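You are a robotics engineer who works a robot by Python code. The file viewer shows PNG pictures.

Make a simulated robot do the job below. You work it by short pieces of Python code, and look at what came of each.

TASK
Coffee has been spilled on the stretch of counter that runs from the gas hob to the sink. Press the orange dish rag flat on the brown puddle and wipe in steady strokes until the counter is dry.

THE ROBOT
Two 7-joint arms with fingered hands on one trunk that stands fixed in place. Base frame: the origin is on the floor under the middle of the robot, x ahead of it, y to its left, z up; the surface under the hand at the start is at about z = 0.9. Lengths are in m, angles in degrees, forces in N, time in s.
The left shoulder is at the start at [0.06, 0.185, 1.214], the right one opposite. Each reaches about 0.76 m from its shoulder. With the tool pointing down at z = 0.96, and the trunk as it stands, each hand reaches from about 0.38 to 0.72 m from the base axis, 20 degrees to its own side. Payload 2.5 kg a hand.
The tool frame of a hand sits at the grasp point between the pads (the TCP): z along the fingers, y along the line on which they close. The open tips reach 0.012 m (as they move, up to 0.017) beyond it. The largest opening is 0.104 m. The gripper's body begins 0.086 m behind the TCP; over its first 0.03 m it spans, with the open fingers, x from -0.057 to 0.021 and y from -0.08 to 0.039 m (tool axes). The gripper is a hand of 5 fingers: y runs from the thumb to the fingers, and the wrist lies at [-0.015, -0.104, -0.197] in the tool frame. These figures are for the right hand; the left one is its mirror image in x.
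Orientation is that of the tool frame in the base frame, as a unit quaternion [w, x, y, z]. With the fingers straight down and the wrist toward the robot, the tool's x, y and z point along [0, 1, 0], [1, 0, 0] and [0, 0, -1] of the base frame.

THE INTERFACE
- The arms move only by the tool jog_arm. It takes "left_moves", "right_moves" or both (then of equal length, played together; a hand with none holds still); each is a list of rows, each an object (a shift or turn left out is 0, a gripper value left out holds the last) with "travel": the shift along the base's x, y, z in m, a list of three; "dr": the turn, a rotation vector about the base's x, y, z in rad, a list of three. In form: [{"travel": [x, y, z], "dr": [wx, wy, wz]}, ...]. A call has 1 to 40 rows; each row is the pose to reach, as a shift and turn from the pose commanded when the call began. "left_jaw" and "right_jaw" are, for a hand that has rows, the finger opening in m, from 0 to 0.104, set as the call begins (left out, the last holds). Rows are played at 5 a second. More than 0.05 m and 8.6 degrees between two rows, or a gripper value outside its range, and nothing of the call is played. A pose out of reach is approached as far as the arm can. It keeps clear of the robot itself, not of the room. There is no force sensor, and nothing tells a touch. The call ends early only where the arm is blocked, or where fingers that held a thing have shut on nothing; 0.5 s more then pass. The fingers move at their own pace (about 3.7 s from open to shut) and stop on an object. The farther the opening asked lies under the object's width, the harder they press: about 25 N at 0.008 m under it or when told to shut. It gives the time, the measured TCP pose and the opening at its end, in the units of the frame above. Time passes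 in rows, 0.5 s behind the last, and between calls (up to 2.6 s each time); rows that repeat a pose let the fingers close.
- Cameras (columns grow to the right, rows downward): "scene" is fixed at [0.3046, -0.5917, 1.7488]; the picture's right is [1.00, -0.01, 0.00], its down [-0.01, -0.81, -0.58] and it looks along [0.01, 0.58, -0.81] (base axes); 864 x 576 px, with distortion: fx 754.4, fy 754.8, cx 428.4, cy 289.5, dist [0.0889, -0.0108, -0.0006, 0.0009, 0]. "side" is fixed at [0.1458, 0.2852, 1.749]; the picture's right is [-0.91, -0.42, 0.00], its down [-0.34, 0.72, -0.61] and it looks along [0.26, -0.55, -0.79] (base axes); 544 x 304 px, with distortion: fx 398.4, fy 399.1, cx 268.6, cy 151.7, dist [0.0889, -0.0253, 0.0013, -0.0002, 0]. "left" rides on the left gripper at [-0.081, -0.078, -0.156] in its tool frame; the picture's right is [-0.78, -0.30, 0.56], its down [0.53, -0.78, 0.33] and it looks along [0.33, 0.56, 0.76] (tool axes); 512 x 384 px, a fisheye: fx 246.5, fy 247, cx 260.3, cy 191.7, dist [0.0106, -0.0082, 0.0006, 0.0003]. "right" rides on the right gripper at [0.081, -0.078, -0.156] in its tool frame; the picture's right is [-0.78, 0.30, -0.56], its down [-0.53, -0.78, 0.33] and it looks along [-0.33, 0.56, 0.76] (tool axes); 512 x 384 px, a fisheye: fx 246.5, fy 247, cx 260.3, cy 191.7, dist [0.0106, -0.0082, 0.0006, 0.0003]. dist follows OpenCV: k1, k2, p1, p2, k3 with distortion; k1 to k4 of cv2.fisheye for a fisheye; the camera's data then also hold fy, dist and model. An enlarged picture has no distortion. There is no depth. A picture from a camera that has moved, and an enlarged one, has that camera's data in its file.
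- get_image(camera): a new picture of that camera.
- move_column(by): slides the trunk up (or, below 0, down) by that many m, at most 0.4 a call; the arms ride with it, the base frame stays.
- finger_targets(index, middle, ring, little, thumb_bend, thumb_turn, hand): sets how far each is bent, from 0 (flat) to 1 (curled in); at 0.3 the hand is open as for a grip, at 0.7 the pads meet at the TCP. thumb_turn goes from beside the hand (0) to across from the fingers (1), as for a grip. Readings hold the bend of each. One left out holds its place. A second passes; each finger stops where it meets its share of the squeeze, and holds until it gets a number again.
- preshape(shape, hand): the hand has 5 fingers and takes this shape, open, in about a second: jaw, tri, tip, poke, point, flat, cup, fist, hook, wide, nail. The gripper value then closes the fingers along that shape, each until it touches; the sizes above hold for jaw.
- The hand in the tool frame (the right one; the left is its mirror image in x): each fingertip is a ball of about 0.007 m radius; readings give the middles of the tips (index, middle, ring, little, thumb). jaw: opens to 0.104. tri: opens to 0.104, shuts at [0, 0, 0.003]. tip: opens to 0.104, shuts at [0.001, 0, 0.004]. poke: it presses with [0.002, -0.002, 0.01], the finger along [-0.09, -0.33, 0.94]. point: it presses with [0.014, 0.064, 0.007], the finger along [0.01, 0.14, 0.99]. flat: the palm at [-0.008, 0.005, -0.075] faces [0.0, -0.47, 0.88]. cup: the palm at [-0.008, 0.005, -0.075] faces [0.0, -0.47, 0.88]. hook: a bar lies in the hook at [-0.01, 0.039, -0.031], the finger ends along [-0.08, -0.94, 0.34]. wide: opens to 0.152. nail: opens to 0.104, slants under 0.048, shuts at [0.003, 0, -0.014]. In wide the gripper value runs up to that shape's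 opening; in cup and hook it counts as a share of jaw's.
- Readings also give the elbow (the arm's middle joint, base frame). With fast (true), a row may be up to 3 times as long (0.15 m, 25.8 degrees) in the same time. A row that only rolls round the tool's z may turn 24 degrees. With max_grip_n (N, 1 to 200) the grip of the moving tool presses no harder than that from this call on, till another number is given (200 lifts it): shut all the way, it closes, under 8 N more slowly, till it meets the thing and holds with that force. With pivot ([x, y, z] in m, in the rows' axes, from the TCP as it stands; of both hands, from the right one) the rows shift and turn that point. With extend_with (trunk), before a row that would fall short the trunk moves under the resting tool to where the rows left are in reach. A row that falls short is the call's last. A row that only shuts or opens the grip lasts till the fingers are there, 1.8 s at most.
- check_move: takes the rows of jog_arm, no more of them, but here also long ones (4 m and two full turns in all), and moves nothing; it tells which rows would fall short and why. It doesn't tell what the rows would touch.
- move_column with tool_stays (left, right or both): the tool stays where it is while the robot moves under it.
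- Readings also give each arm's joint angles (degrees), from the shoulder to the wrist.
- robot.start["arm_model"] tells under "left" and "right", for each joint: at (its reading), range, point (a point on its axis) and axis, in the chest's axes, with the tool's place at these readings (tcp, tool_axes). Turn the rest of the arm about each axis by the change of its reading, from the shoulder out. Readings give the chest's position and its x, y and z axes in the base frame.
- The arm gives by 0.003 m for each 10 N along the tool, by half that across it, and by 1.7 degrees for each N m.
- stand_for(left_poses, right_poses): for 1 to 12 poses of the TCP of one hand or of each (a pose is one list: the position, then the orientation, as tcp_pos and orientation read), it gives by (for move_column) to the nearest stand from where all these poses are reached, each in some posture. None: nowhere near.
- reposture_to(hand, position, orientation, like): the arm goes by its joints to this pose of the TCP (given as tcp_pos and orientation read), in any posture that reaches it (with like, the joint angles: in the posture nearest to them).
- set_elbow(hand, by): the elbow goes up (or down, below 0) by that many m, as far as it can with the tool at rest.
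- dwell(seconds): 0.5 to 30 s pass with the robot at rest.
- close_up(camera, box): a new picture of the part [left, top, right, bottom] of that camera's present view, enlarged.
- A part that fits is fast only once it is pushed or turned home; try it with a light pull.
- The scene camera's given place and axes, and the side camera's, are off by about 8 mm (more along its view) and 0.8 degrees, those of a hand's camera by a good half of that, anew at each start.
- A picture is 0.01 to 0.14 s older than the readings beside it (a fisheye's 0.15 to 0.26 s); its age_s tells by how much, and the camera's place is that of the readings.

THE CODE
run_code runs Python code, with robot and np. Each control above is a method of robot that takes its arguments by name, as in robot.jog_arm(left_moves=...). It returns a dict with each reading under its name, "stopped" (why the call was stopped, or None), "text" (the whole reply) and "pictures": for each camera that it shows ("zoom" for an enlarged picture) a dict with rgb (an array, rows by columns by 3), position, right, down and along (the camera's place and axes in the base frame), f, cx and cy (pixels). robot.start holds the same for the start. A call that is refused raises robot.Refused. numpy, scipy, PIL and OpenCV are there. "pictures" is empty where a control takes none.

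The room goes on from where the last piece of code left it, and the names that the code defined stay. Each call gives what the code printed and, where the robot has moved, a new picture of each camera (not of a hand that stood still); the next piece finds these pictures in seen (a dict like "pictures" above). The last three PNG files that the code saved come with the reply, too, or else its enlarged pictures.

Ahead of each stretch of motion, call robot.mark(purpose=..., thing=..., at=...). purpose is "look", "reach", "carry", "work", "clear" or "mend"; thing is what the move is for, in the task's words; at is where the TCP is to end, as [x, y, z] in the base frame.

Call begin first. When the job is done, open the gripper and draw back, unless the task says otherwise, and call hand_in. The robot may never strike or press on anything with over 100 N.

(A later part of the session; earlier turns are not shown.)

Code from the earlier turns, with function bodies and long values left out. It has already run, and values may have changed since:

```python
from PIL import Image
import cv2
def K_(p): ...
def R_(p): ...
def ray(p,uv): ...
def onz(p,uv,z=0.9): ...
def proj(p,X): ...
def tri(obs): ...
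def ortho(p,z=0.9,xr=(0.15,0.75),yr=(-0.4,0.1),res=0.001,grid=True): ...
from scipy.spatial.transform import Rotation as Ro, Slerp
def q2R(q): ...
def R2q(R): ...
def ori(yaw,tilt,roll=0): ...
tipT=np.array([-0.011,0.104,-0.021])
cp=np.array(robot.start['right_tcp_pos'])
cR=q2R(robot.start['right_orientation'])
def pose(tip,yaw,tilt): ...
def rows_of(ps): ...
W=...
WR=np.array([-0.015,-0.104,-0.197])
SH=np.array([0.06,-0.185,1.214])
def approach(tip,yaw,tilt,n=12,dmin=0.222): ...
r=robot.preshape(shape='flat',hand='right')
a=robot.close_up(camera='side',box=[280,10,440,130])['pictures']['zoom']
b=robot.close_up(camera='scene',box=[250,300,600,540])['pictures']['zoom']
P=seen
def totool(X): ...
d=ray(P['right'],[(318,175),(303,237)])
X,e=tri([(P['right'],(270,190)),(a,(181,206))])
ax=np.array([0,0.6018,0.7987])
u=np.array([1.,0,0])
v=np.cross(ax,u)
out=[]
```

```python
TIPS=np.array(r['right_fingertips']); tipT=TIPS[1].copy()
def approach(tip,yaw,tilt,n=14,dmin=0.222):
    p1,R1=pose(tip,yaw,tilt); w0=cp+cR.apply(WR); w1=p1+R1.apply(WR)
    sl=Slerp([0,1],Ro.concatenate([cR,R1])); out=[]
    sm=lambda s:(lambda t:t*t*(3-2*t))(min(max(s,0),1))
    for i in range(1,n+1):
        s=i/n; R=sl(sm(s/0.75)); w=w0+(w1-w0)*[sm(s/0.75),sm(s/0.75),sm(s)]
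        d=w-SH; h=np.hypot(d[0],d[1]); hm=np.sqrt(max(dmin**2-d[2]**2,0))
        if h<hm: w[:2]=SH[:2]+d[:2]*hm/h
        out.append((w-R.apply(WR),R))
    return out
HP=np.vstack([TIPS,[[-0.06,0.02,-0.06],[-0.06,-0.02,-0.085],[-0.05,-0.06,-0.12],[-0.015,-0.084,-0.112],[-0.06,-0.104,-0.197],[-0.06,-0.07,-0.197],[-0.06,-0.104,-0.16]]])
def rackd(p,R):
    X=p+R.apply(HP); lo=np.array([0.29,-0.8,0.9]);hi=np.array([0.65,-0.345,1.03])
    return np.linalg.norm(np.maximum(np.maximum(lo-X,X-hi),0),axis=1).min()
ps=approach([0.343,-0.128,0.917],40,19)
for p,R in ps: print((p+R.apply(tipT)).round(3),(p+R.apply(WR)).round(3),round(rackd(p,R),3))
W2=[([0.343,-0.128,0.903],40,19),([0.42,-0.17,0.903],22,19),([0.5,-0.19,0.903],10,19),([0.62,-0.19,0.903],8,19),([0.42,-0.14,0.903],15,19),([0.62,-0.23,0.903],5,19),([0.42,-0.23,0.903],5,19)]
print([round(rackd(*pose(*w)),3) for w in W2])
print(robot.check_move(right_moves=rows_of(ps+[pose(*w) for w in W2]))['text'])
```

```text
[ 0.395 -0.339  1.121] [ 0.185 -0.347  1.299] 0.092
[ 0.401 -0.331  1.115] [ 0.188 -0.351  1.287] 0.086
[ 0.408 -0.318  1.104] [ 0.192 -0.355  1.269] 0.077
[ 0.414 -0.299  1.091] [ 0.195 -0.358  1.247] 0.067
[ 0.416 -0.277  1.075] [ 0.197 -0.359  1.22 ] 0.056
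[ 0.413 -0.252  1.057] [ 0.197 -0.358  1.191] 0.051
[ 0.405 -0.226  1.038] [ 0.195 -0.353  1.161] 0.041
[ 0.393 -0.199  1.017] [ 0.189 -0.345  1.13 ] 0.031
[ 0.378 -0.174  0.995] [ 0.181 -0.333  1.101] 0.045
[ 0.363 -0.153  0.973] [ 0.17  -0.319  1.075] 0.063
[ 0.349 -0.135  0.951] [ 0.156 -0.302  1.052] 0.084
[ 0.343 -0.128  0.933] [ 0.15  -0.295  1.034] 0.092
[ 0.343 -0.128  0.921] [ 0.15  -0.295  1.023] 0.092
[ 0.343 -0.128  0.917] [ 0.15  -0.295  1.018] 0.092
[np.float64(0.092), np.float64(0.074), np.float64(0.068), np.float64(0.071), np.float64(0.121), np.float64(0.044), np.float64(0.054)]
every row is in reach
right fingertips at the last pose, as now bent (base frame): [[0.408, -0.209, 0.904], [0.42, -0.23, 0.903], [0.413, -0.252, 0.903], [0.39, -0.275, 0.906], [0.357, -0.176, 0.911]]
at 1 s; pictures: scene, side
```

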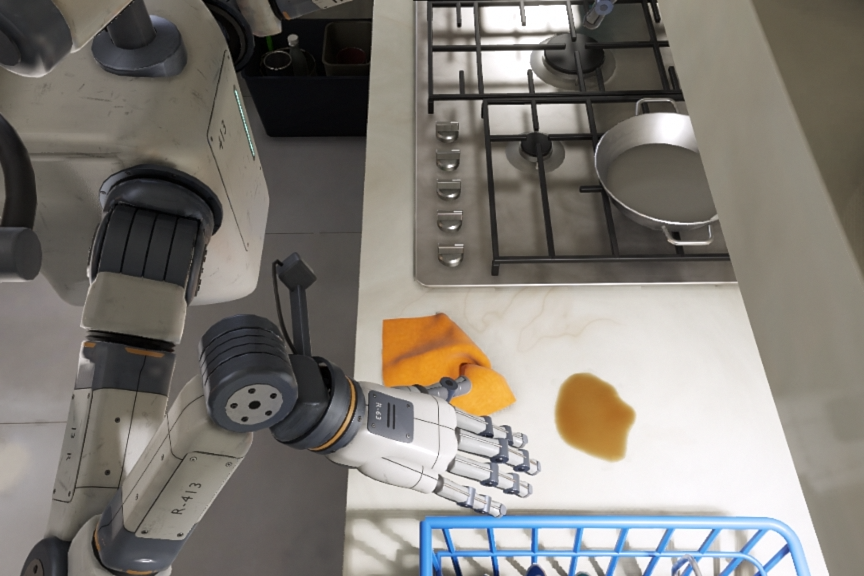

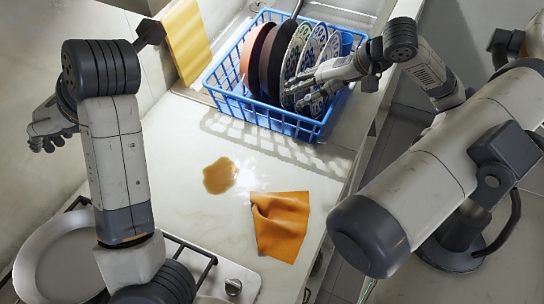

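```python
def approach(tip,yaw,tilt,n=15,dmin=0.218):
    p1,R1=pose(tip,yaw,tilt); w0=cp+cR.apply(WR); w1=p1+R1.apply(WR)
    sl=Slerp([0,1],Ro.concatenate([cR,R1])); out=[]
    sm=lambda s:(lambda t:t*t*(3-2*t))(min(max(s,0),1))
    for i in range(1,n+1):
        s=i/n; R=sl(sm(s/0.68)); w=w0+(w1-w0)*[sm(s/0.78),sm(s/0.68),sm(s)]
        d=w-SH; h=np.hypot(d[0],d[1]); hm=np.sqrt(max(dmin**2-d[2]**2,0))
        if h<hm: w[:2]=SH[:2]+d[:2]*hm/h
        out.append((w-R.apply(WR),R))
    return out
def report(r):
    p=np.array(r['right_tcp_pos']);R=q2R(r['right_orientation'])
    print('stopped',r['stopped'],'t',r['time_s'])
    print('dpos',(p-cp).round(4),'drot(tool)',np.degrees((cR.inv()*R).as_rotvec()).round(2))
    print('cmd tip',(cp+cR.apply(tipT)).round(4),'tips\n',(p+R.apply(r['right_fingertips'])).round(4))
    print('bend',r['right_bend'],'joints',r['right_joint angles'],'elbow',r['right_elbow'],'chest',r['chest position'])
def go(ps):
    global cp,cR,last
    r=robot.jog_arm(right_moves=rows_of(ps)); last=r
    cp,cR=ps[-1][0].copy(),ps[-1][1]
    if r['stopped']: print(r['text'])
    report(r); return r
ps=approach([0.343,-0.128,0.917],40,19)
print(min(rackd(*p) for p in ps))
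ck=robot.check_move(right_moves=rows_of(ps))['text']; print(ck)
if ck.startswith('every'):
    robot.mark(purpose='reach',thing='orange dish rag',at=ps[-1][0].round(3).tolist())
    go(ps)
    robot.close_up(camera='side',box=[190,140,370,280]); robot.close_up(camera='scene',box=[300,280,660,520])
```

```text
0.04518145971207888
every row is in reach
right fingertips at the last pose, as now bent (base frame): [[0.321, -0.119, 0.918], [0.343, -0.129, 0.917], [0.35, -0.151, 0.917], [0.345, -0.183, 0.92], [0.26, -0.12, 0.925]]
stopped None t 4.3
dpos [ 0.0007 -0.0009  0.001 ] drot(tool) [-0.28  0.33  0.12]
cmd tip [ 0.343 -0.128  0.917] tips
 [[ 0.3214 -0.1199  0.9173]
 [ 0.344  -0.1283  0.9203]
 [ 0.3507 -0.1512  0.9215]
 [ 0.3458 -0.1835  0.9261]
 [ 0.2688 -0.1257  0.93  ]]
bend [0.01, 0.0, 0.01, 0.0, 0.7, 0.0] joints [-43.9, 14.0, 24.1, 134.3, 71.4, -58.8, -57.8] elbow [-0.1078, -0.257, 1.0163] chest [-0.0005, 0.0005, 1.2152]
at 4 s; pictures: scene, right, side, 023_zoom.png, 024_zoom.png
```

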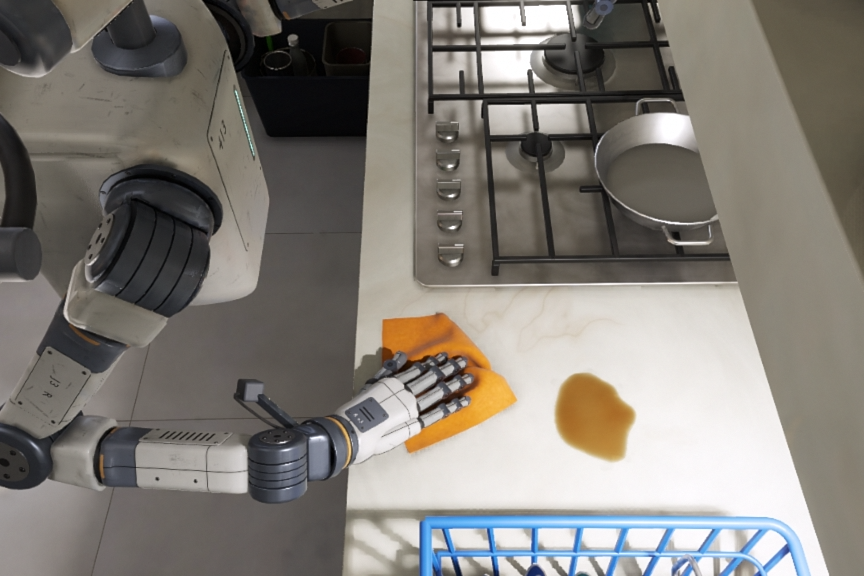

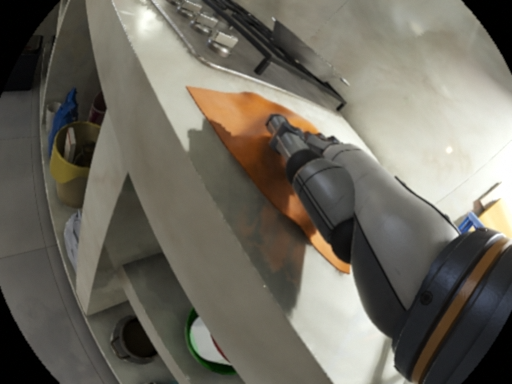

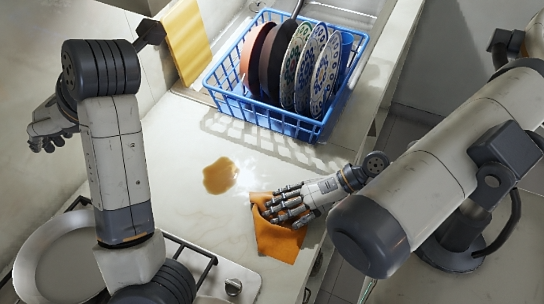

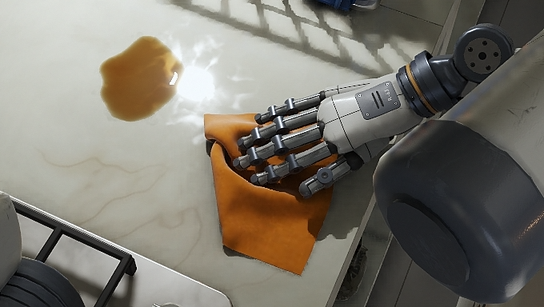

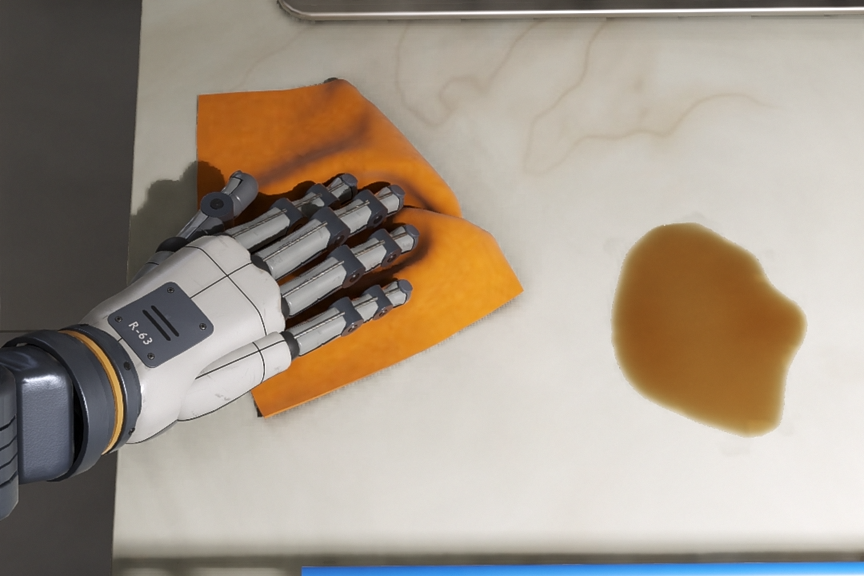

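```python
print(last['text'])
c=robot.close_up(camera='right',box=[170,70,400,330])['pictures']['zoom']
```

```text
time_s: 4.3
left_tcp_pos: [0.5289, 0.0575, 1.2788]
left_orientation: [0.0, 0.707, 0.707, 0.0]
left_gripper_width: 0.1041
left_shape: jaw
left_bend: [0.3, 0.3, 0.3, 0.3, 0.3, 0.97]
left_fingertips: [[-0.0057, 0.0576, 0.0028], [0.0111, 0.0588, 0.0034], [0.0281, 0.0601, -0.0003], [0.0433, 0.0564, -0.0187], [0.0001, -0.0594, 0.0012]]
left_joint angles: [100.4, 7.5, -40.7, 67.7, 43.9, -115.2, 37.3]
left_elbow: [0.3236, 0.2074, 1.2777]
right_tcp_pos: [0.2658, -0.1802, 0.867]
right_orientation: [0.068, 0.417, 0.893, 0.153]
right_gripper_width: 0.0002
right_shape: flat
right_bend: [0.01, 0.0, 0.01, 0.0, 0.7, 0.0]
right_fingertips: [[0.0107, 0.0934, -0.0206], [-0.0102, 0.1057, -0.0196], [-0.032, 0.097, -0.024], [-0.0536, 0.0755, -0.0365], [0.0402, 0.0559, -0.0469]]
right_joint angles: [-43.9, 14.0, 24.1, 134.3, 71.4, -58.8, -57.8]
right_elbow: [-0.1078, -0.257, 1.0163]
right joints allow a turn about the tool's z of: [20.0, -240.0]
trunk travel left (down, up): [-0.609, 0.331]
chest position: [-0.0005, 0.0005, 1.2152]
chest axes: [[1.0, 0.0, 0.0], [0.0, 1.0, 0.0], [0.0, 0.0, 1.0]]
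at 4 s; pictures: 026_zoom.png
```

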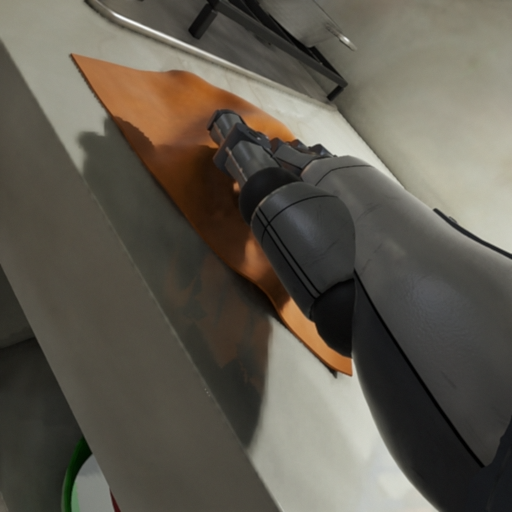

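```python
ps=[pose([0.343,-0.128,z],40,19) for z in (0.914,0.911,0.909)]
robot.mark(purpose='work',thing='orange dish rag',at=ps[-1][0].round(3).tolist())
go(ps); print(last['right_fingertips'])
c=robot.close_up(camera='right',box=[170,70,400,330])['pictures']['zoom']; robot.close_up(camera='scene',box=[300,280,660,520])
```

```text
stopped None t 5.4
dpos [-0.0001 -0.0022  0.    ] drot(tool) [-0.11  0.4   0.08]
cmd tip [ 0.343 -0.128  0.909] tips
 [[ 0.3201 -0.1212  0.9087]
 [ 0.3433 -0.1295  0.9111]
 [ 0.35   -0.1524  0.9122]
 [ 0.3452 -0.1846  0.9168]
 [ 0.2681 -0.127   0.9209]]
bend [0.01, 0.0, 0.01, 0.0, 0.7, 0.0] joints [-43.8, 13.7, 23.4, 132.6, 71.6, -58.0, -59.6] elbow [-0.1064, -0.2572, 1.0123] chest [-0.0005, 0.0005, 1.2152]
[[0.0111, 0.0931, -0.0213], [-0.0102, 0.1057, -0.0196], [-0.032, 0.097, -0.024], [-0.0536, 0.0755, -0.0365], [0.0402, 0.0559, -0.0469]]
at 6 s; pictures: scene, right, side, 028_zoom.png, 029_zoom.png
```

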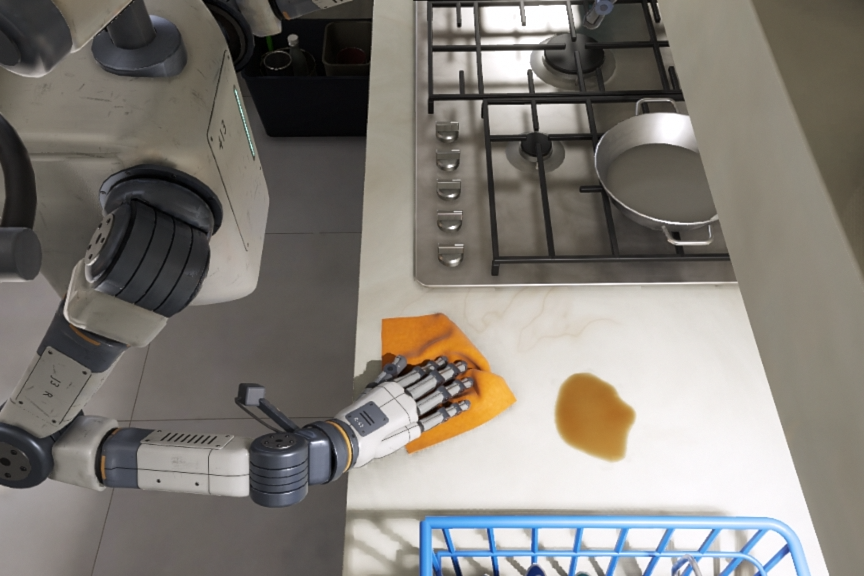

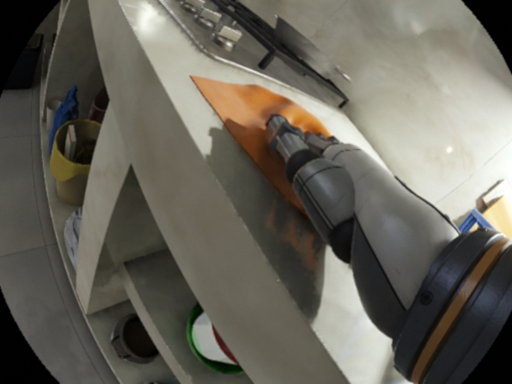

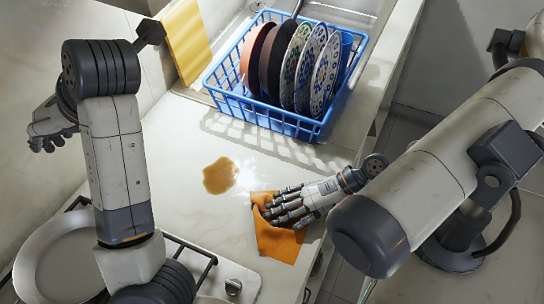

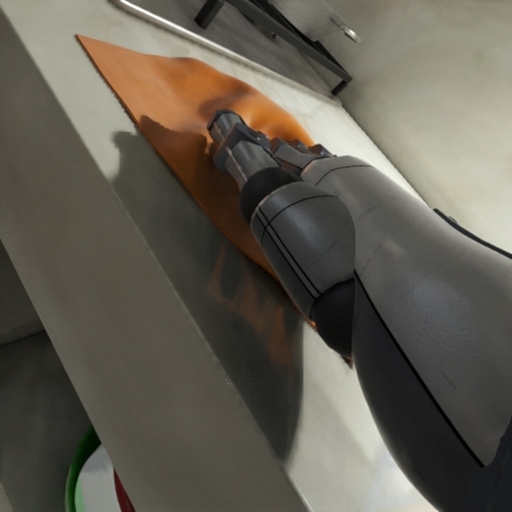

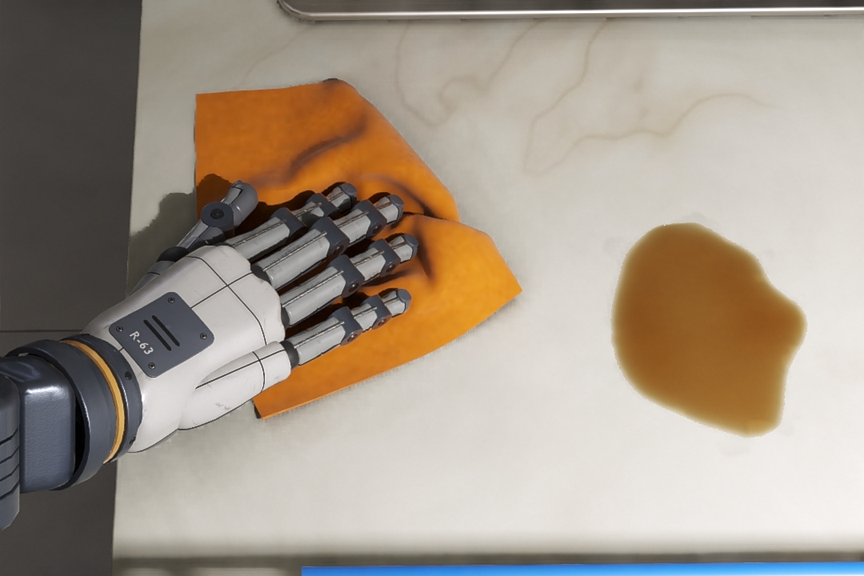

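```python
def pose(tip,yaw,tilt,roll=0):
    R=ori(yaw,tilt,roll); return np.array(tip)-R.apply(tipT),R
ps=[pose([0.343,-0.128,0.9065],40,19.5,1.5),pose([0.343,-0.128,0.904],40,20,3)]
robot.mark(purpose='work',thing='orange dish rag',at=ps[-1][0].round(3).tolist())
go(ps); print(last['right_fingertips'])
c=robot.close_up(camera='right',box=[170,70,400,330])['pictures']['zoom']; robot.close_up(camera='scene',box=[300,280,660,520])
```

```text
stopped None t 6.4
dpos [ 0.0011 -0.0003  0.0012] drot(tool) [-0.29  0.14  0.01]
cmd tip [ 0.343 -0.128  0.904] tips
 [[ 0.3211 -0.1175  0.9071]
 [ 0.3454 -0.1283  0.9104]
 [ 0.3525 -0.1507  0.9088]
 [ 0.3462 -0.183   0.9106]
 [ 0.2692 -0.1256  0.9187]]
bend [0.0, 0.0, 0.0, 0.0, 0.7, 0.0] joints [-43.2, 13.8, 23.1, 130.1, 74.9, -58.1, -60.7] elbow [-0.1037, -0.2592, 1.0117] chest [-0.0007, 0.0005, 1.2153]
[[0.0124, 0.0946, -0.0219], [-0.0113, 0.1071, -0.0221], [-0.0331, 0.0985, -0.0249], [-0.0536, 0.0755, -0.0365], [0.0402, 0.0559, -0.0469]]
at 6 s; pictures: scene, right, side, 032_zoom.png, 033_zoom.png
```

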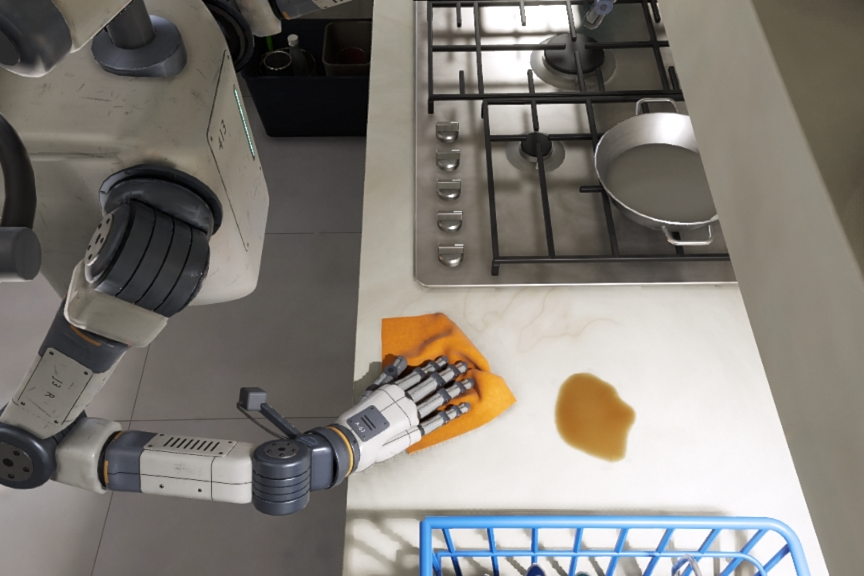

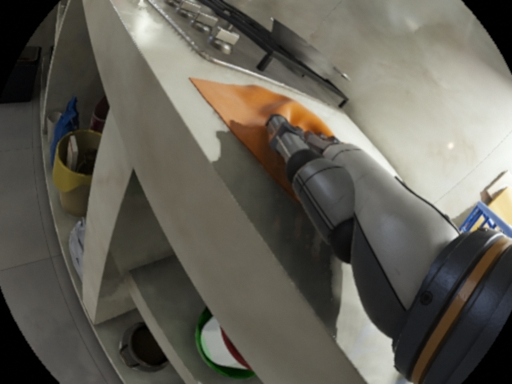

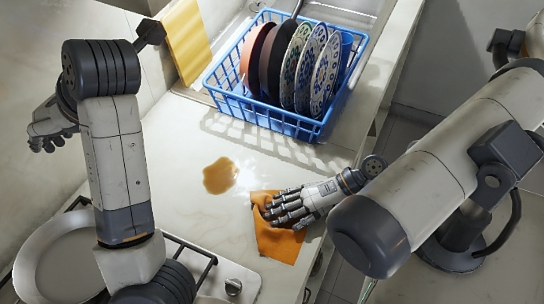

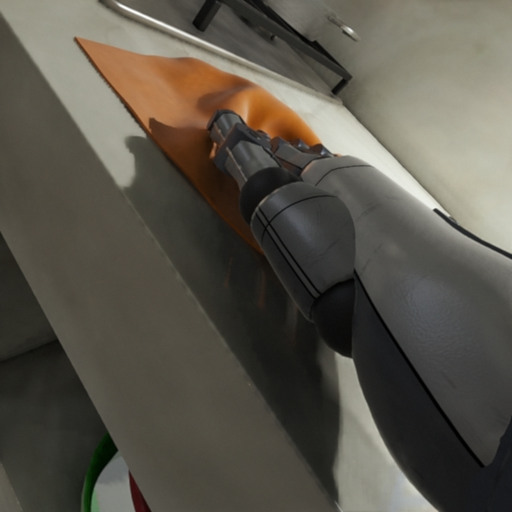

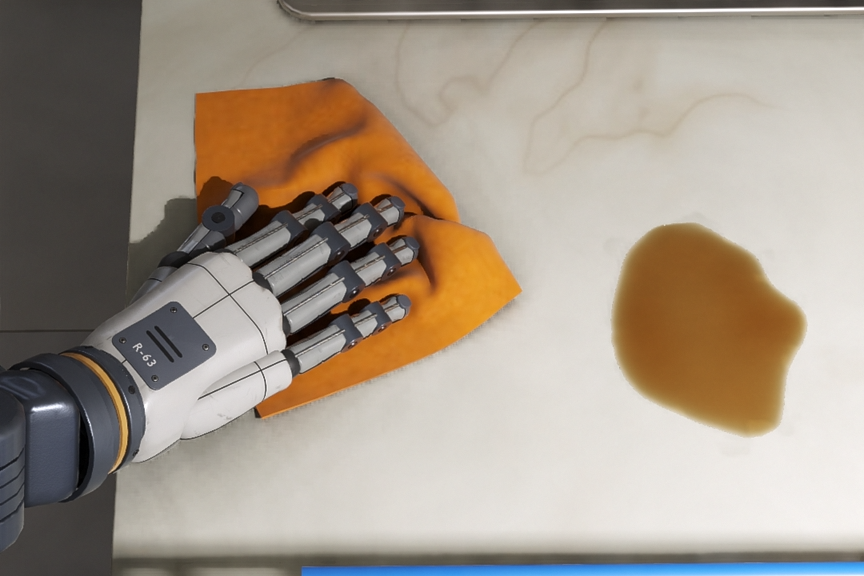

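```python
from scipy.interpolate import PchipInterpolator
cur=np.array([0.343,-0.128,0.904,40,20,3.])
def path(wps,step=0.014):
    Wp=np.vstack([cur,np.array(wps,float)])
    d=np.r_[0,np.cumsum(np.linalg.norm(np.diff(Wp[:,:3],axis=0),axis=1))]
    f=PchipInterpolator(d,Wp); t=np.linspace(0,d[-1],2000); Q=f(t)
    s=np.r_[0,np.cumsum(np.linalg.norm(np.diff(Q[:,:3],axis=0),axis=1))]
    n=int(np.ceil(s[-1]/step)); return f(np.interp(np.linspace(0,s[-1],n+1)[1:],s,t))
def run(Q,purpose,thing):
    global cur
    ps=[pose(q[:3],*q[3:]) for q in Q]
    print(len(ps),'rows; rack clearance',round(min(rackd(*p) for p in ps),3))
    assert min(rackd(*p) for p in ps)>0.025
    ck=robot.check_move(right_moves=rows_of(ps))['text']
    assert ck.startswith('every'),ck
    robot.mark(purpose=purpose,thing=thing,at=ps[-1][0].round(3).tolist())
    r=go(ps); cur=Q[-1].copy(); return r
run(path([[0.372,-0.152,0.903,33,19,3],[0.41,-0.172,0.903,24,18.5,3]]),'work','orange dish rag')
c=robot.close_up(camera='right',box=[170,70,400,330])['pictures']['zoom']; robot.close_up(camera='scene',box=[330,280,690,520])
```

```text
6 rows; rack clearance 0.068
stopped None t 8.1
dpos [0.0002 0.0001 0.0016] drot(tool) [-0.87  0.04 -0.29]
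cmd tip [ 0.41  -0.172  0.903] tips
 [[ 0.3904 -0.1549  0.9076]
 [ 0.4108 -0.1706  0.9074]
 [ 0.4113 -0.1952  0.9088]
 [ 0.3968 -0.2248  0.9117]
 [ 0.3384 -0.1486  0.9198]]
bend [0.0, 0.0, 0.0, 0.0, 0.7, 0.0] joints [-35.9, 13.0, 19.2, 129.9, 56.2, -50.9, -39.2] elbow [-0.0788, -0.2505, 0.9914] chest [-0.0007, 0.0006, 1.2155]
at 8 s; pictures: scene, right, side, 037_zoom.png, 038_zoom.png
```

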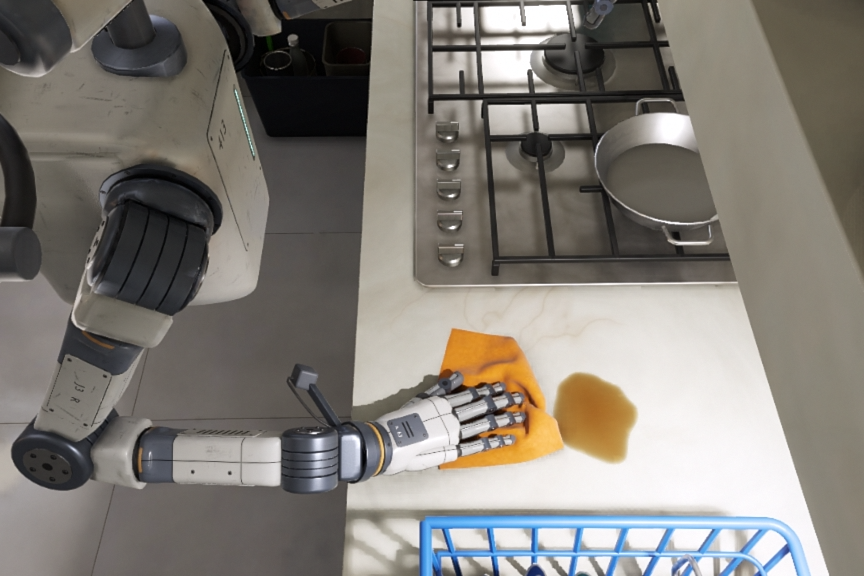

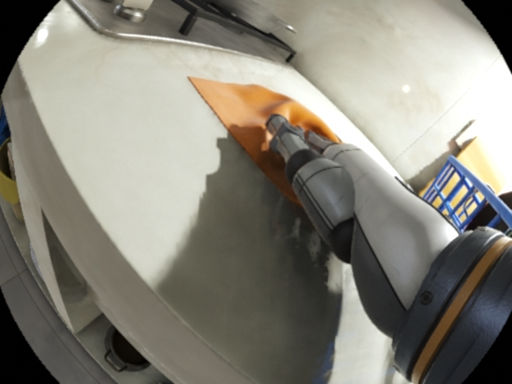

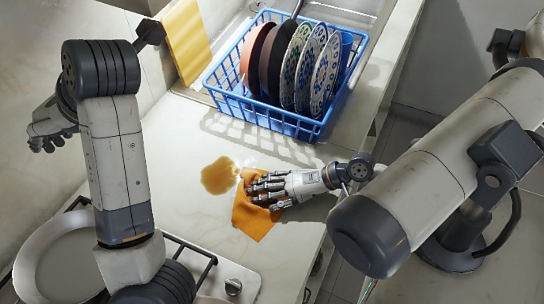

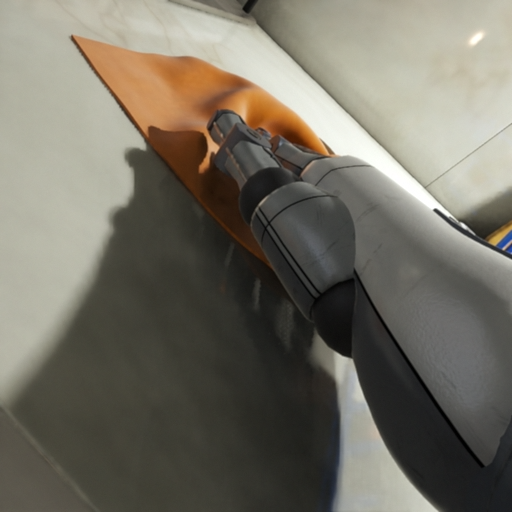

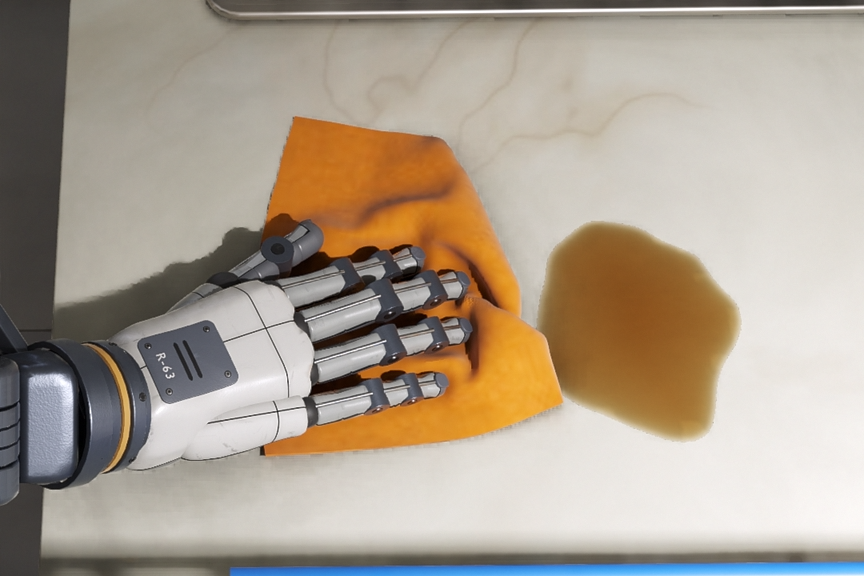

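```python
run(path([[0.45,-0.188,0.902,17,18.5,3],[0.50,-0.194,0.902,11,18.5,3],[0.595,-0.194,0.902,8,18.5,3]],step=0.01),'work','brown puddle')
robot.close_up(camera='side',box=[150,110,330,250]); robot.close_up(camera='scene',box=[430,280,790,520])
```

```text
19 rows; rack clearance 0.051
stopped None t 12.6
dpos [ 0.0009 -0.      0.0028] drot(tool) [-0.8  -0.26  0.13]
cmd tip [ 0.595 -0.194  0.902] tips
 [[ 0.5824 -0.1731  0.9104]
 [ 0.5964 -0.1943  0.9089]
 [ 0.5894 -0.2173  0.9085]
 [ 0.5682 -0.2416  0.9119]
 [ 0.5338 -0.1519  0.9198]]
bend [0.0, 0.0, 0.01, 0.0, 0.7, 0.0] joints [1.9, 12.8, 1.0, 104.7, 21.3, -50.7, -5.9] elbow [0.0856, -0.2434, 0.9503] chest [-0.0009, 0.0006, 1.215]
at 13 s; pictures: scene, right, side, 042_zoom.png, 043_zoom.png
```

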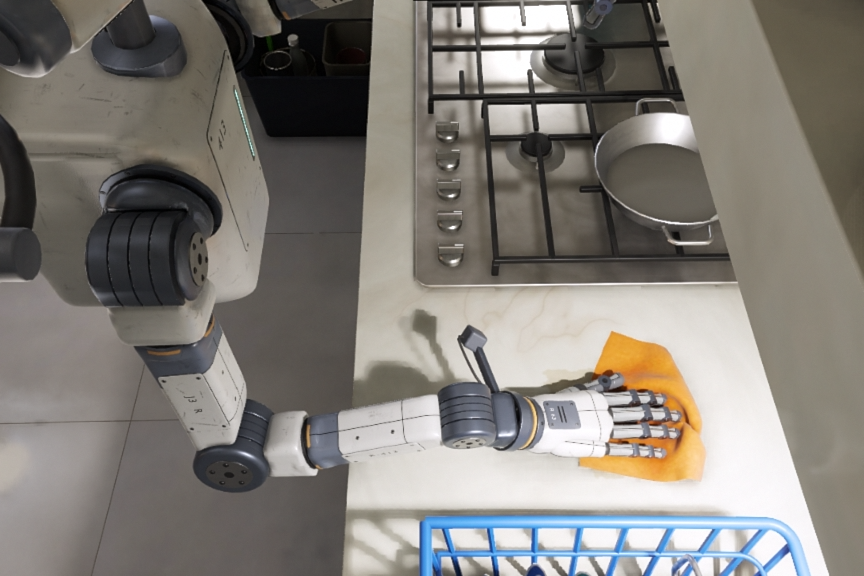

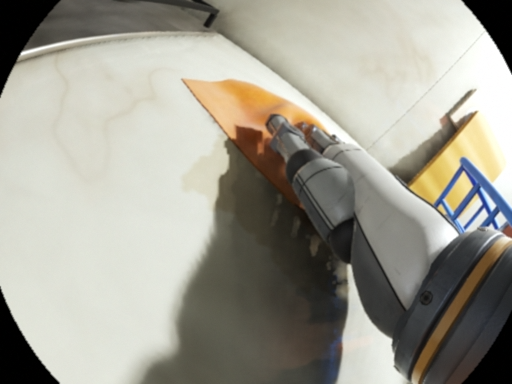

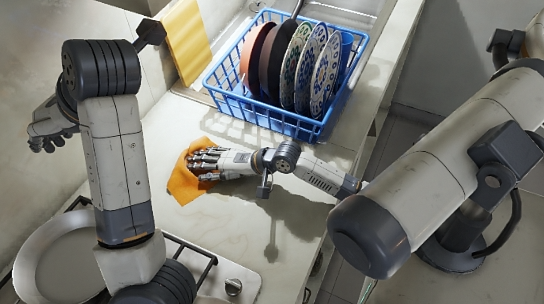

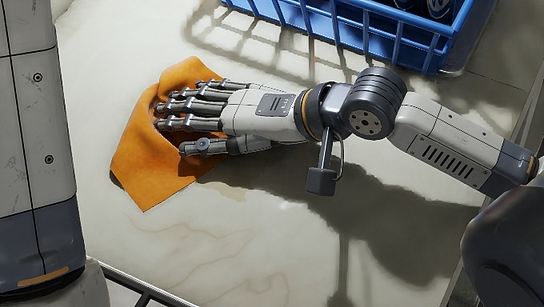

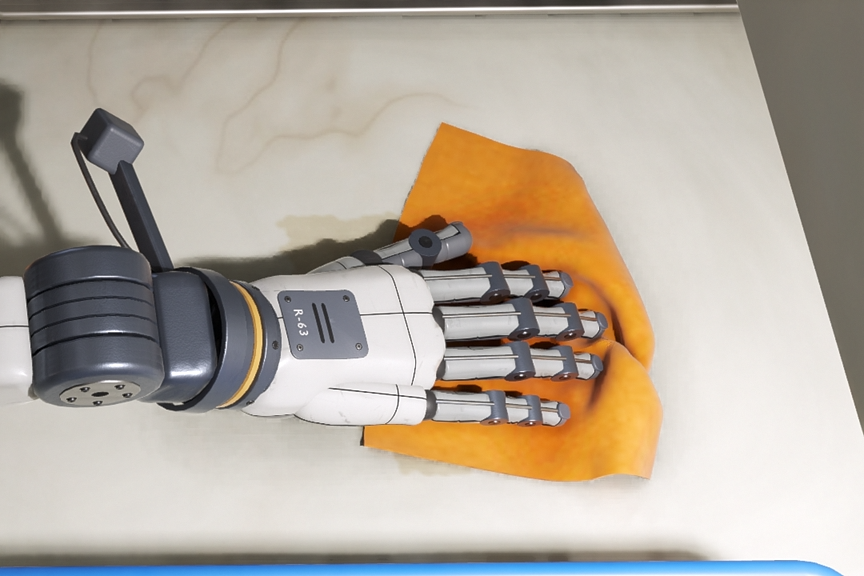

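```python
run(path([[0.612,-0.18,0.902,9,18.5,3],[0.612,-0.158,0.902,10,18.5,3],[0.585,-0.142,0.902,11,18.5,3],[0.50,-0.142,0.902,13,18.5,3],[0.44,-0.142,0.902,16,18.5,3],[0.40,-0.15,0.902,20,18.5,3]],step=0.012),'work','brown puddle')
robot.close_up(camera='side',box=[150,110,330,250]); robot.close_up(camera='scene',box=[430,280,790,520])
```

```text
23 rows; rack clearance 0.065
stopped None t 17.7
dpos [0.0021 0.0009 0.0027] drot(tool) [-0.93 -0.26  0.37]
cmd tip [ 0.4   -0.15   0.902] tips
 [[ 0.3842 -0.1318  0.9112]
 [ 0.4021 -0.1487  0.9082]
 [ 0.401  -0.174   0.9073]
 [ 0.3847 -0.2018  0.9118]
 [ 0.3327 -0.121   0.9198]]
bend [0.0, 0.01, 0.0, 0.0, 0.7, 0.0] joints [-43.0, 28.5, 4.0, 134.9, 30.3, -33.2, -4.9] elbow [-0.0862, -0.3138, 1.0249] chest [-0.0006, 0.0007, 1.2152]
at 18 s; pictures: scene, right, side, 047_zoom.png, 048_zoom.png
```

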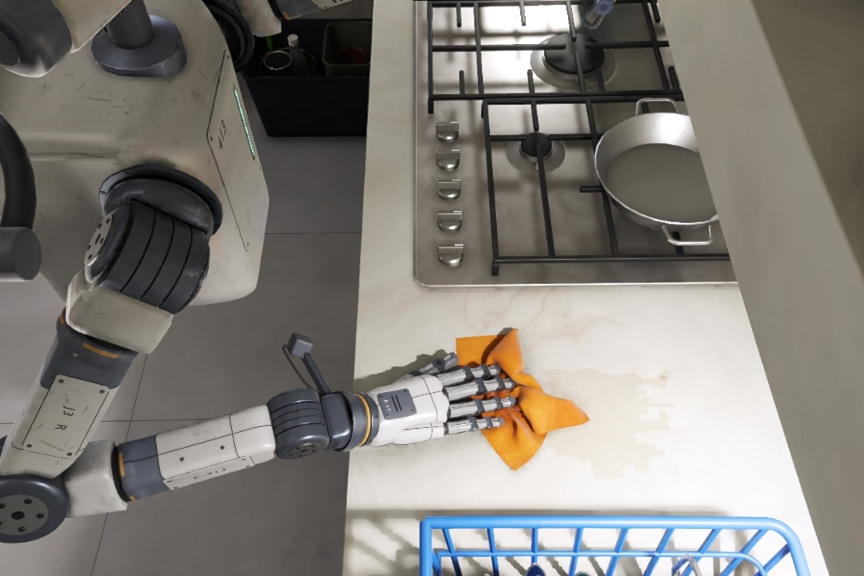

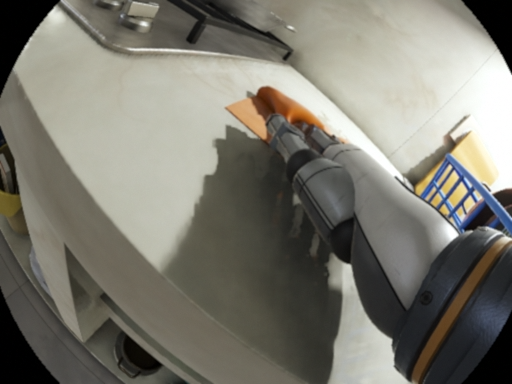

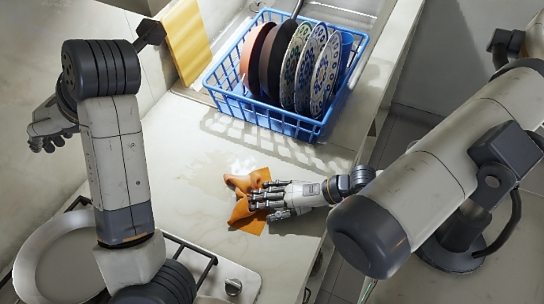

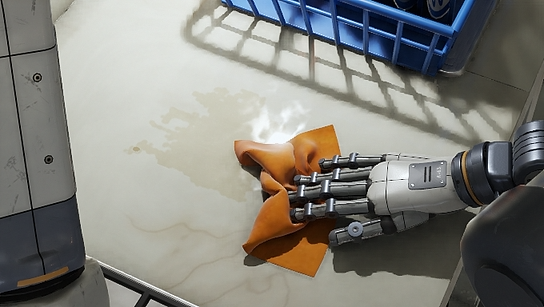

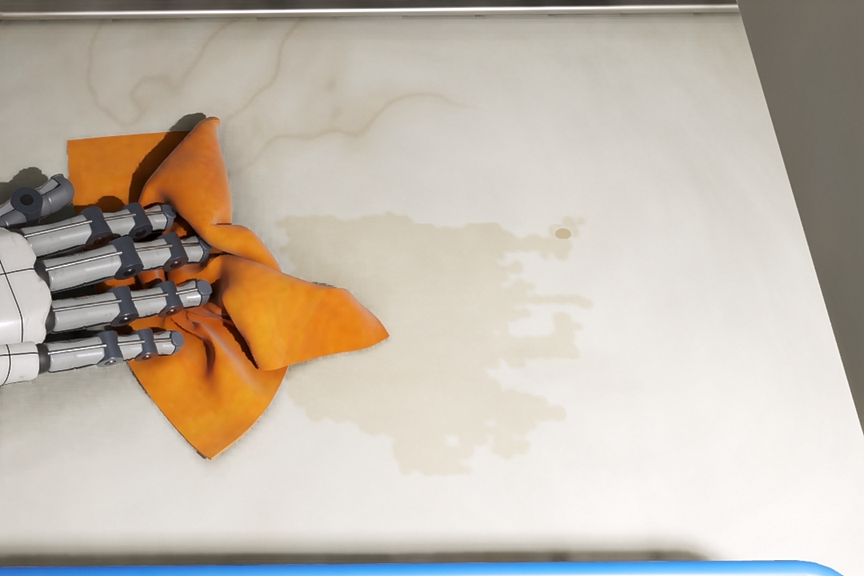

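```python
A=robot.close_up(camera='scene',box=[420,320,660,480])['pictures']['zoom']
B=robot.close_up(camera='side',box=[205,160,305,240])['pictures']['zoom']
C=robot.close_up(camera='right',box=[210,70,360,220])['pictures']['zoom']
Image.fromarray(A['rgb']).save('a.png')
Image.fromarray(np.hstack([cv2.resize(B['rgb'],(907,512),interpolation=cv2.INTER_CUBIC),C['rgb']])).save('b.png')
def filmmap(name='o.png',xr=(0.3,0.72),yr=(-0.32,-0.02)):
    F=robot.close_up(camera='scene',box=[400,270,790,530])['pictures']['zoom']
    F=dict(F); F['position']=np.array(F['position'])+[-0.009,-0.010,0]
    o=ortho(F,xr=xr,yr=yr,res=0.0005,grid=False).astype(float)
    ch=cv2.GaussianBlur((o[...,0]-o[...,2])/(o[...,0]+1),(0,0),1.2)
    g=np.clip(255-(ch-0.0)*1400,0,255).astype(np.uint8)
    Image.fromarray(np.vstack([ortho(F,xr=xr,yr=yr,res=0.0005),np.dstack([g]*3)])).save(name); return ch,F
ch1,F1=filmmap()
```

```text
at 18 s; pictures: a.png, b.png, o.png
```

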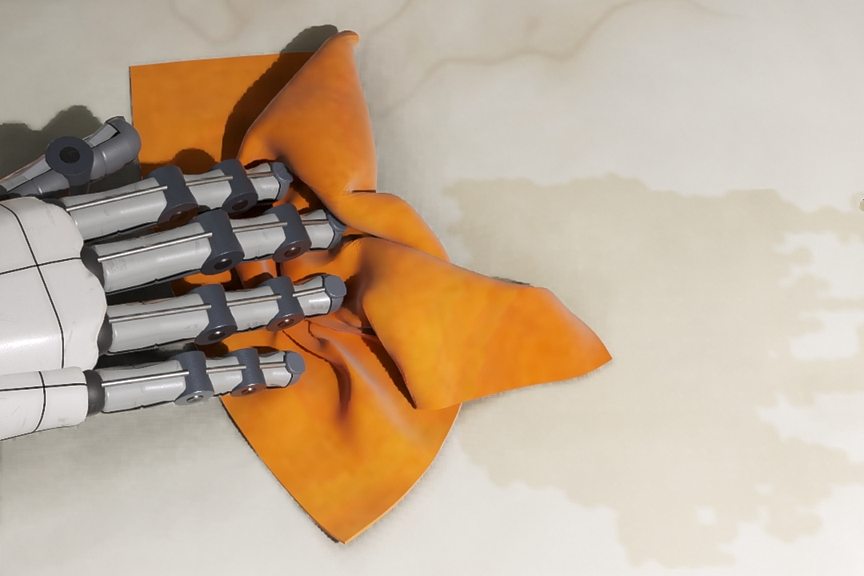

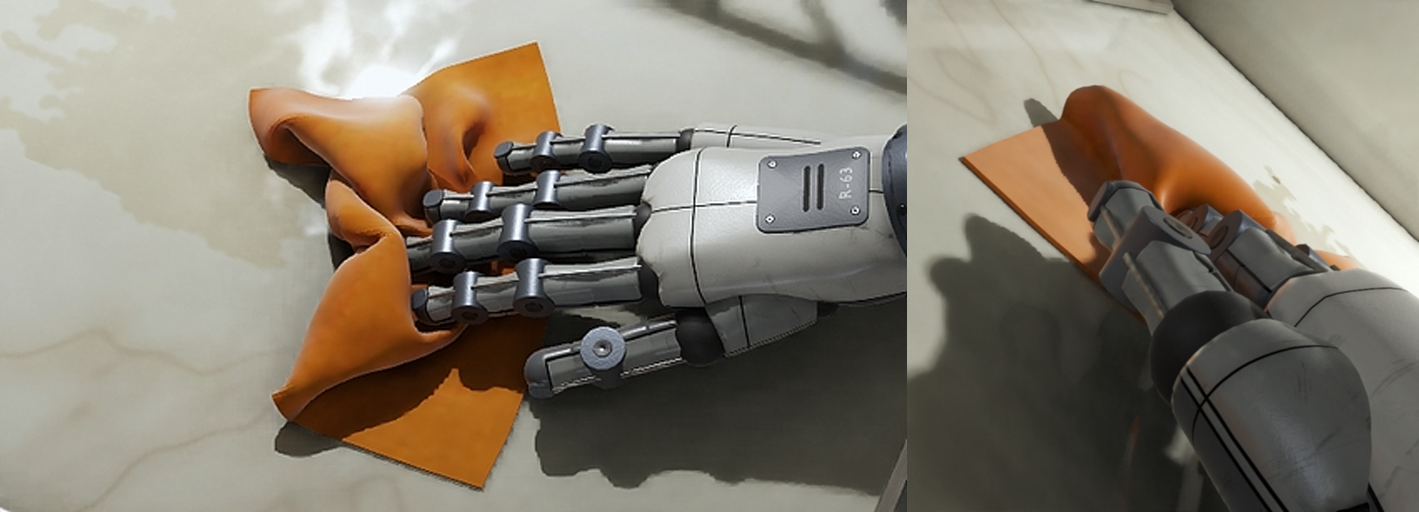

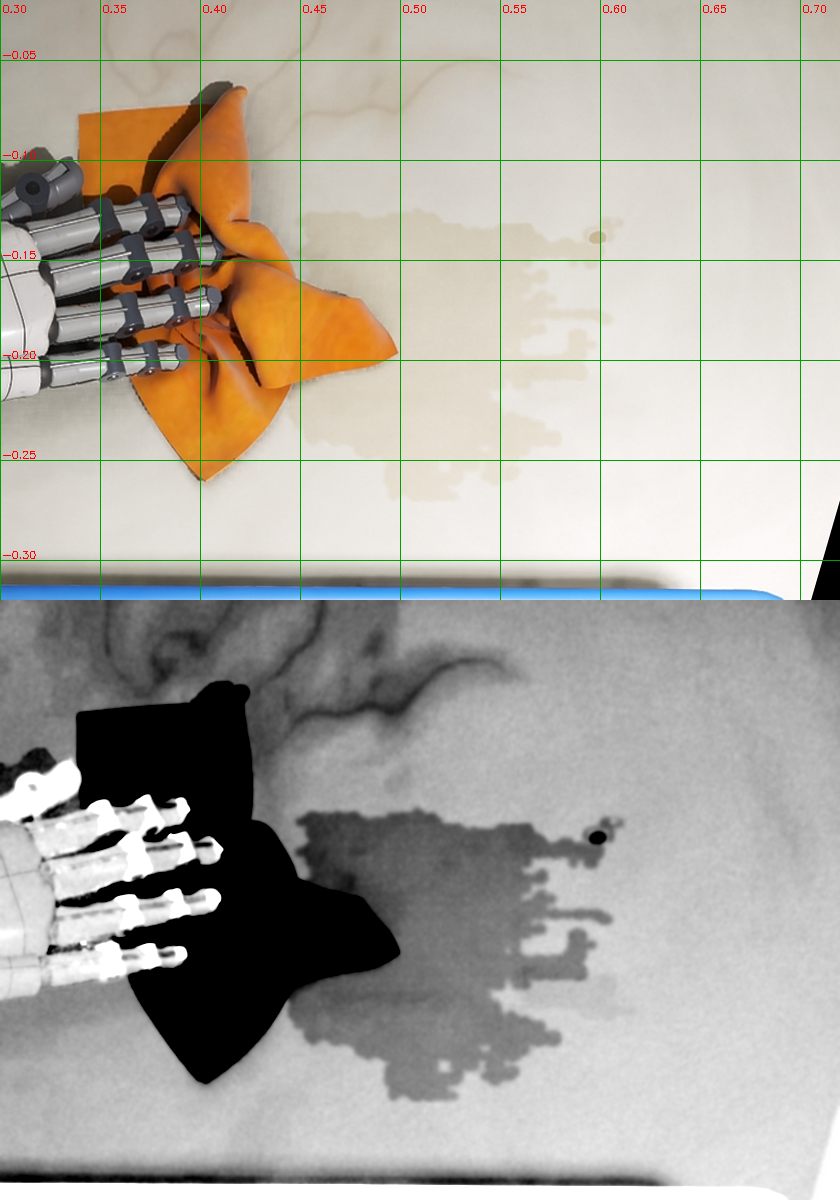

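```python
z=0.901
run(path([[0.415,-0.20,z,14,18,3],[0.44,-0.232,z,9,18,3],[0.50,-0.245,z,4,18,3],[0.585,-0.24,z,3,18,3],[0.615,-0.215,z,5,18,3]],step=0.012),'work','brown puddle')
robot.close_up(camera='side',box=[150,110,330,250]); robot.close_up(camera='scene',box=[430,280,790,520])
```

```text
24 rows; rack clearance 0.03
stopped None t 23.0
dpos [ 0.0007 -0.0014  0.0038] drot(tool) [-1.29 -0.37  0.4 ]
cmd tip [ 0.615 -0.215  0.901] tips
 [[ 0.6025 -0.1951  0.9118]
 [ 0.6147 -0.2172  0.9095]
 [ 0.6094 -0.2402  0.9096]
 [ 0.5852 -0.2637  0.9124]
 [ 0.5557 -0.1713  0.9206]]
bend [0.0, 0.0, 0.0, 0.0, 0.7, 0.0] joints [5.6, 18.4, -3.2, 100.2, 19.4, -48.0, 3.1] elbow [0.1043, -0.2692, 0.9578] chest [-0.001, 0.0005, 1.2153]
at 23 s; pictures: scene, right, side, 056_zoom.png, 057_zoom.png
```

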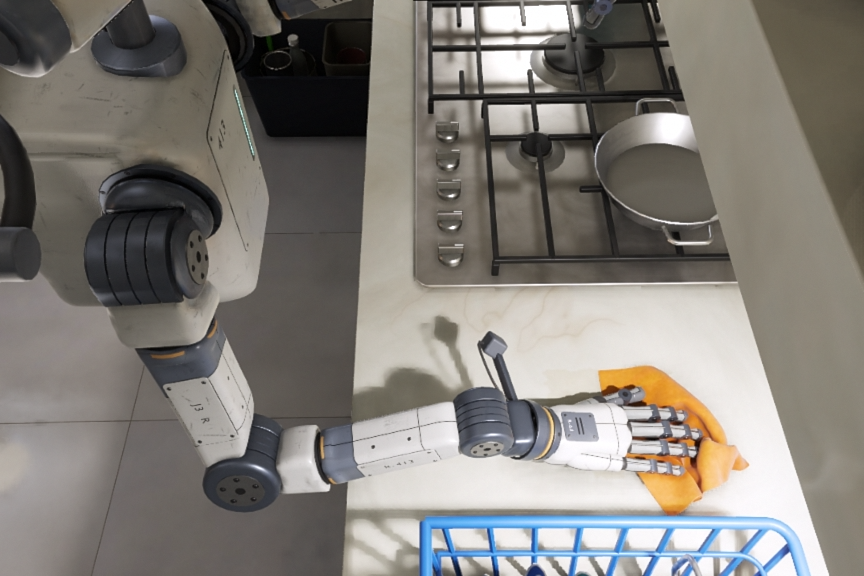

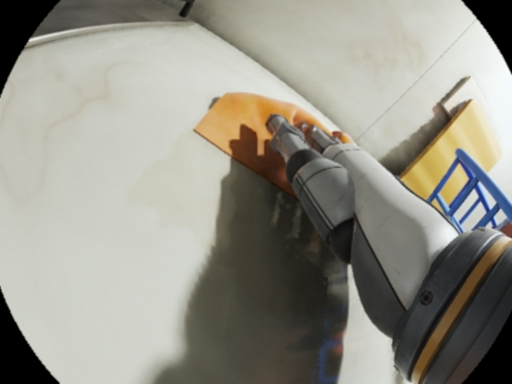

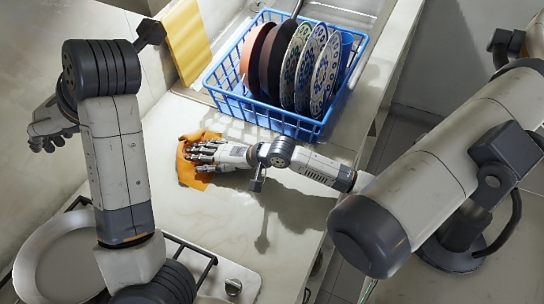

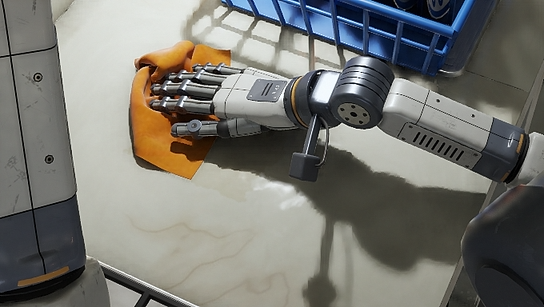

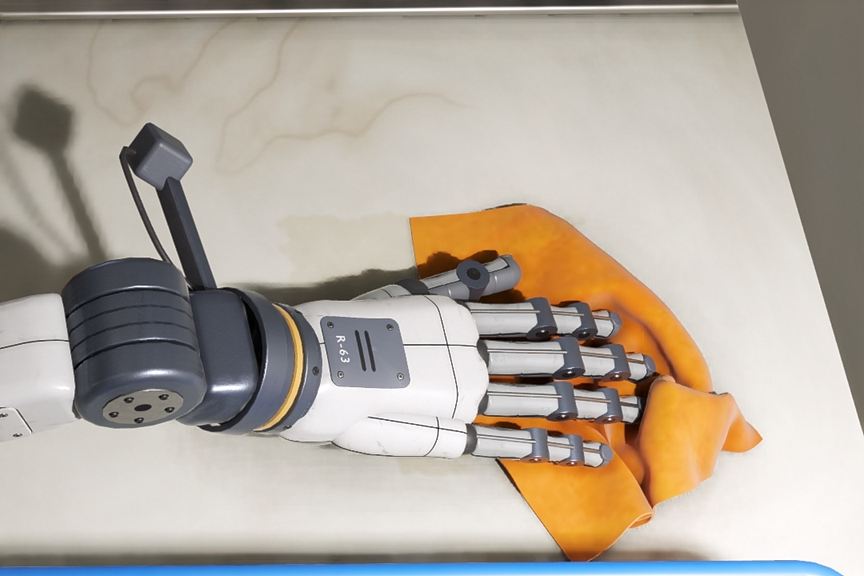

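```python
run(path([[0.627,-0.18,z,8,18,3],[0.618,-0.148,z,10,18,3],[0.59,-0.143,z,11,18,3],[0.53,-0.162,z,12,18,3],[0.45,-0.168,z,15,18,3],[0.385,-0.168,z,21,18,3]],step=0.012),'work','brown puddle')
B=robot.close_up(camera='side',box=[150,110,330,250])['pictures']['zoom']; Image.fromarray(cv2.resize(B['rgb'],None,fx=2,fy=2)).save('b.png')
ch2,F2=filmmap()
```

```text
26 rows; rack clearance 0.06
stopped None t 28.5
dpos [0.002  0.0009 0.0042] drot(tool) [-0.98 -0.3   0.12]
cmd tip [ 0.385 -0.168  0.901] tips
 [[ 0.3685 -0.1497  0.9118]
 [ 0.3882 -0.167   0.9097]
 [ 0.3878 -0.1919  0.9103]
 [ 0.3709 -0.2205  0.912 ]
 [ 0.3169 -0.14    0.9208]]
bend [0.0, 0.0, 0.0, 0.0, 0.7, 0.0] joints [-49.5, 35.2, 8.0, 134.9, 35.0, -27.1, -4.0] elbow [-0.095, -0.3442, 1.0569] chest [-0.0007, 0.0007, 1.2148]
at 29 s; pictures: scene, right, side, b.png, o.png
```

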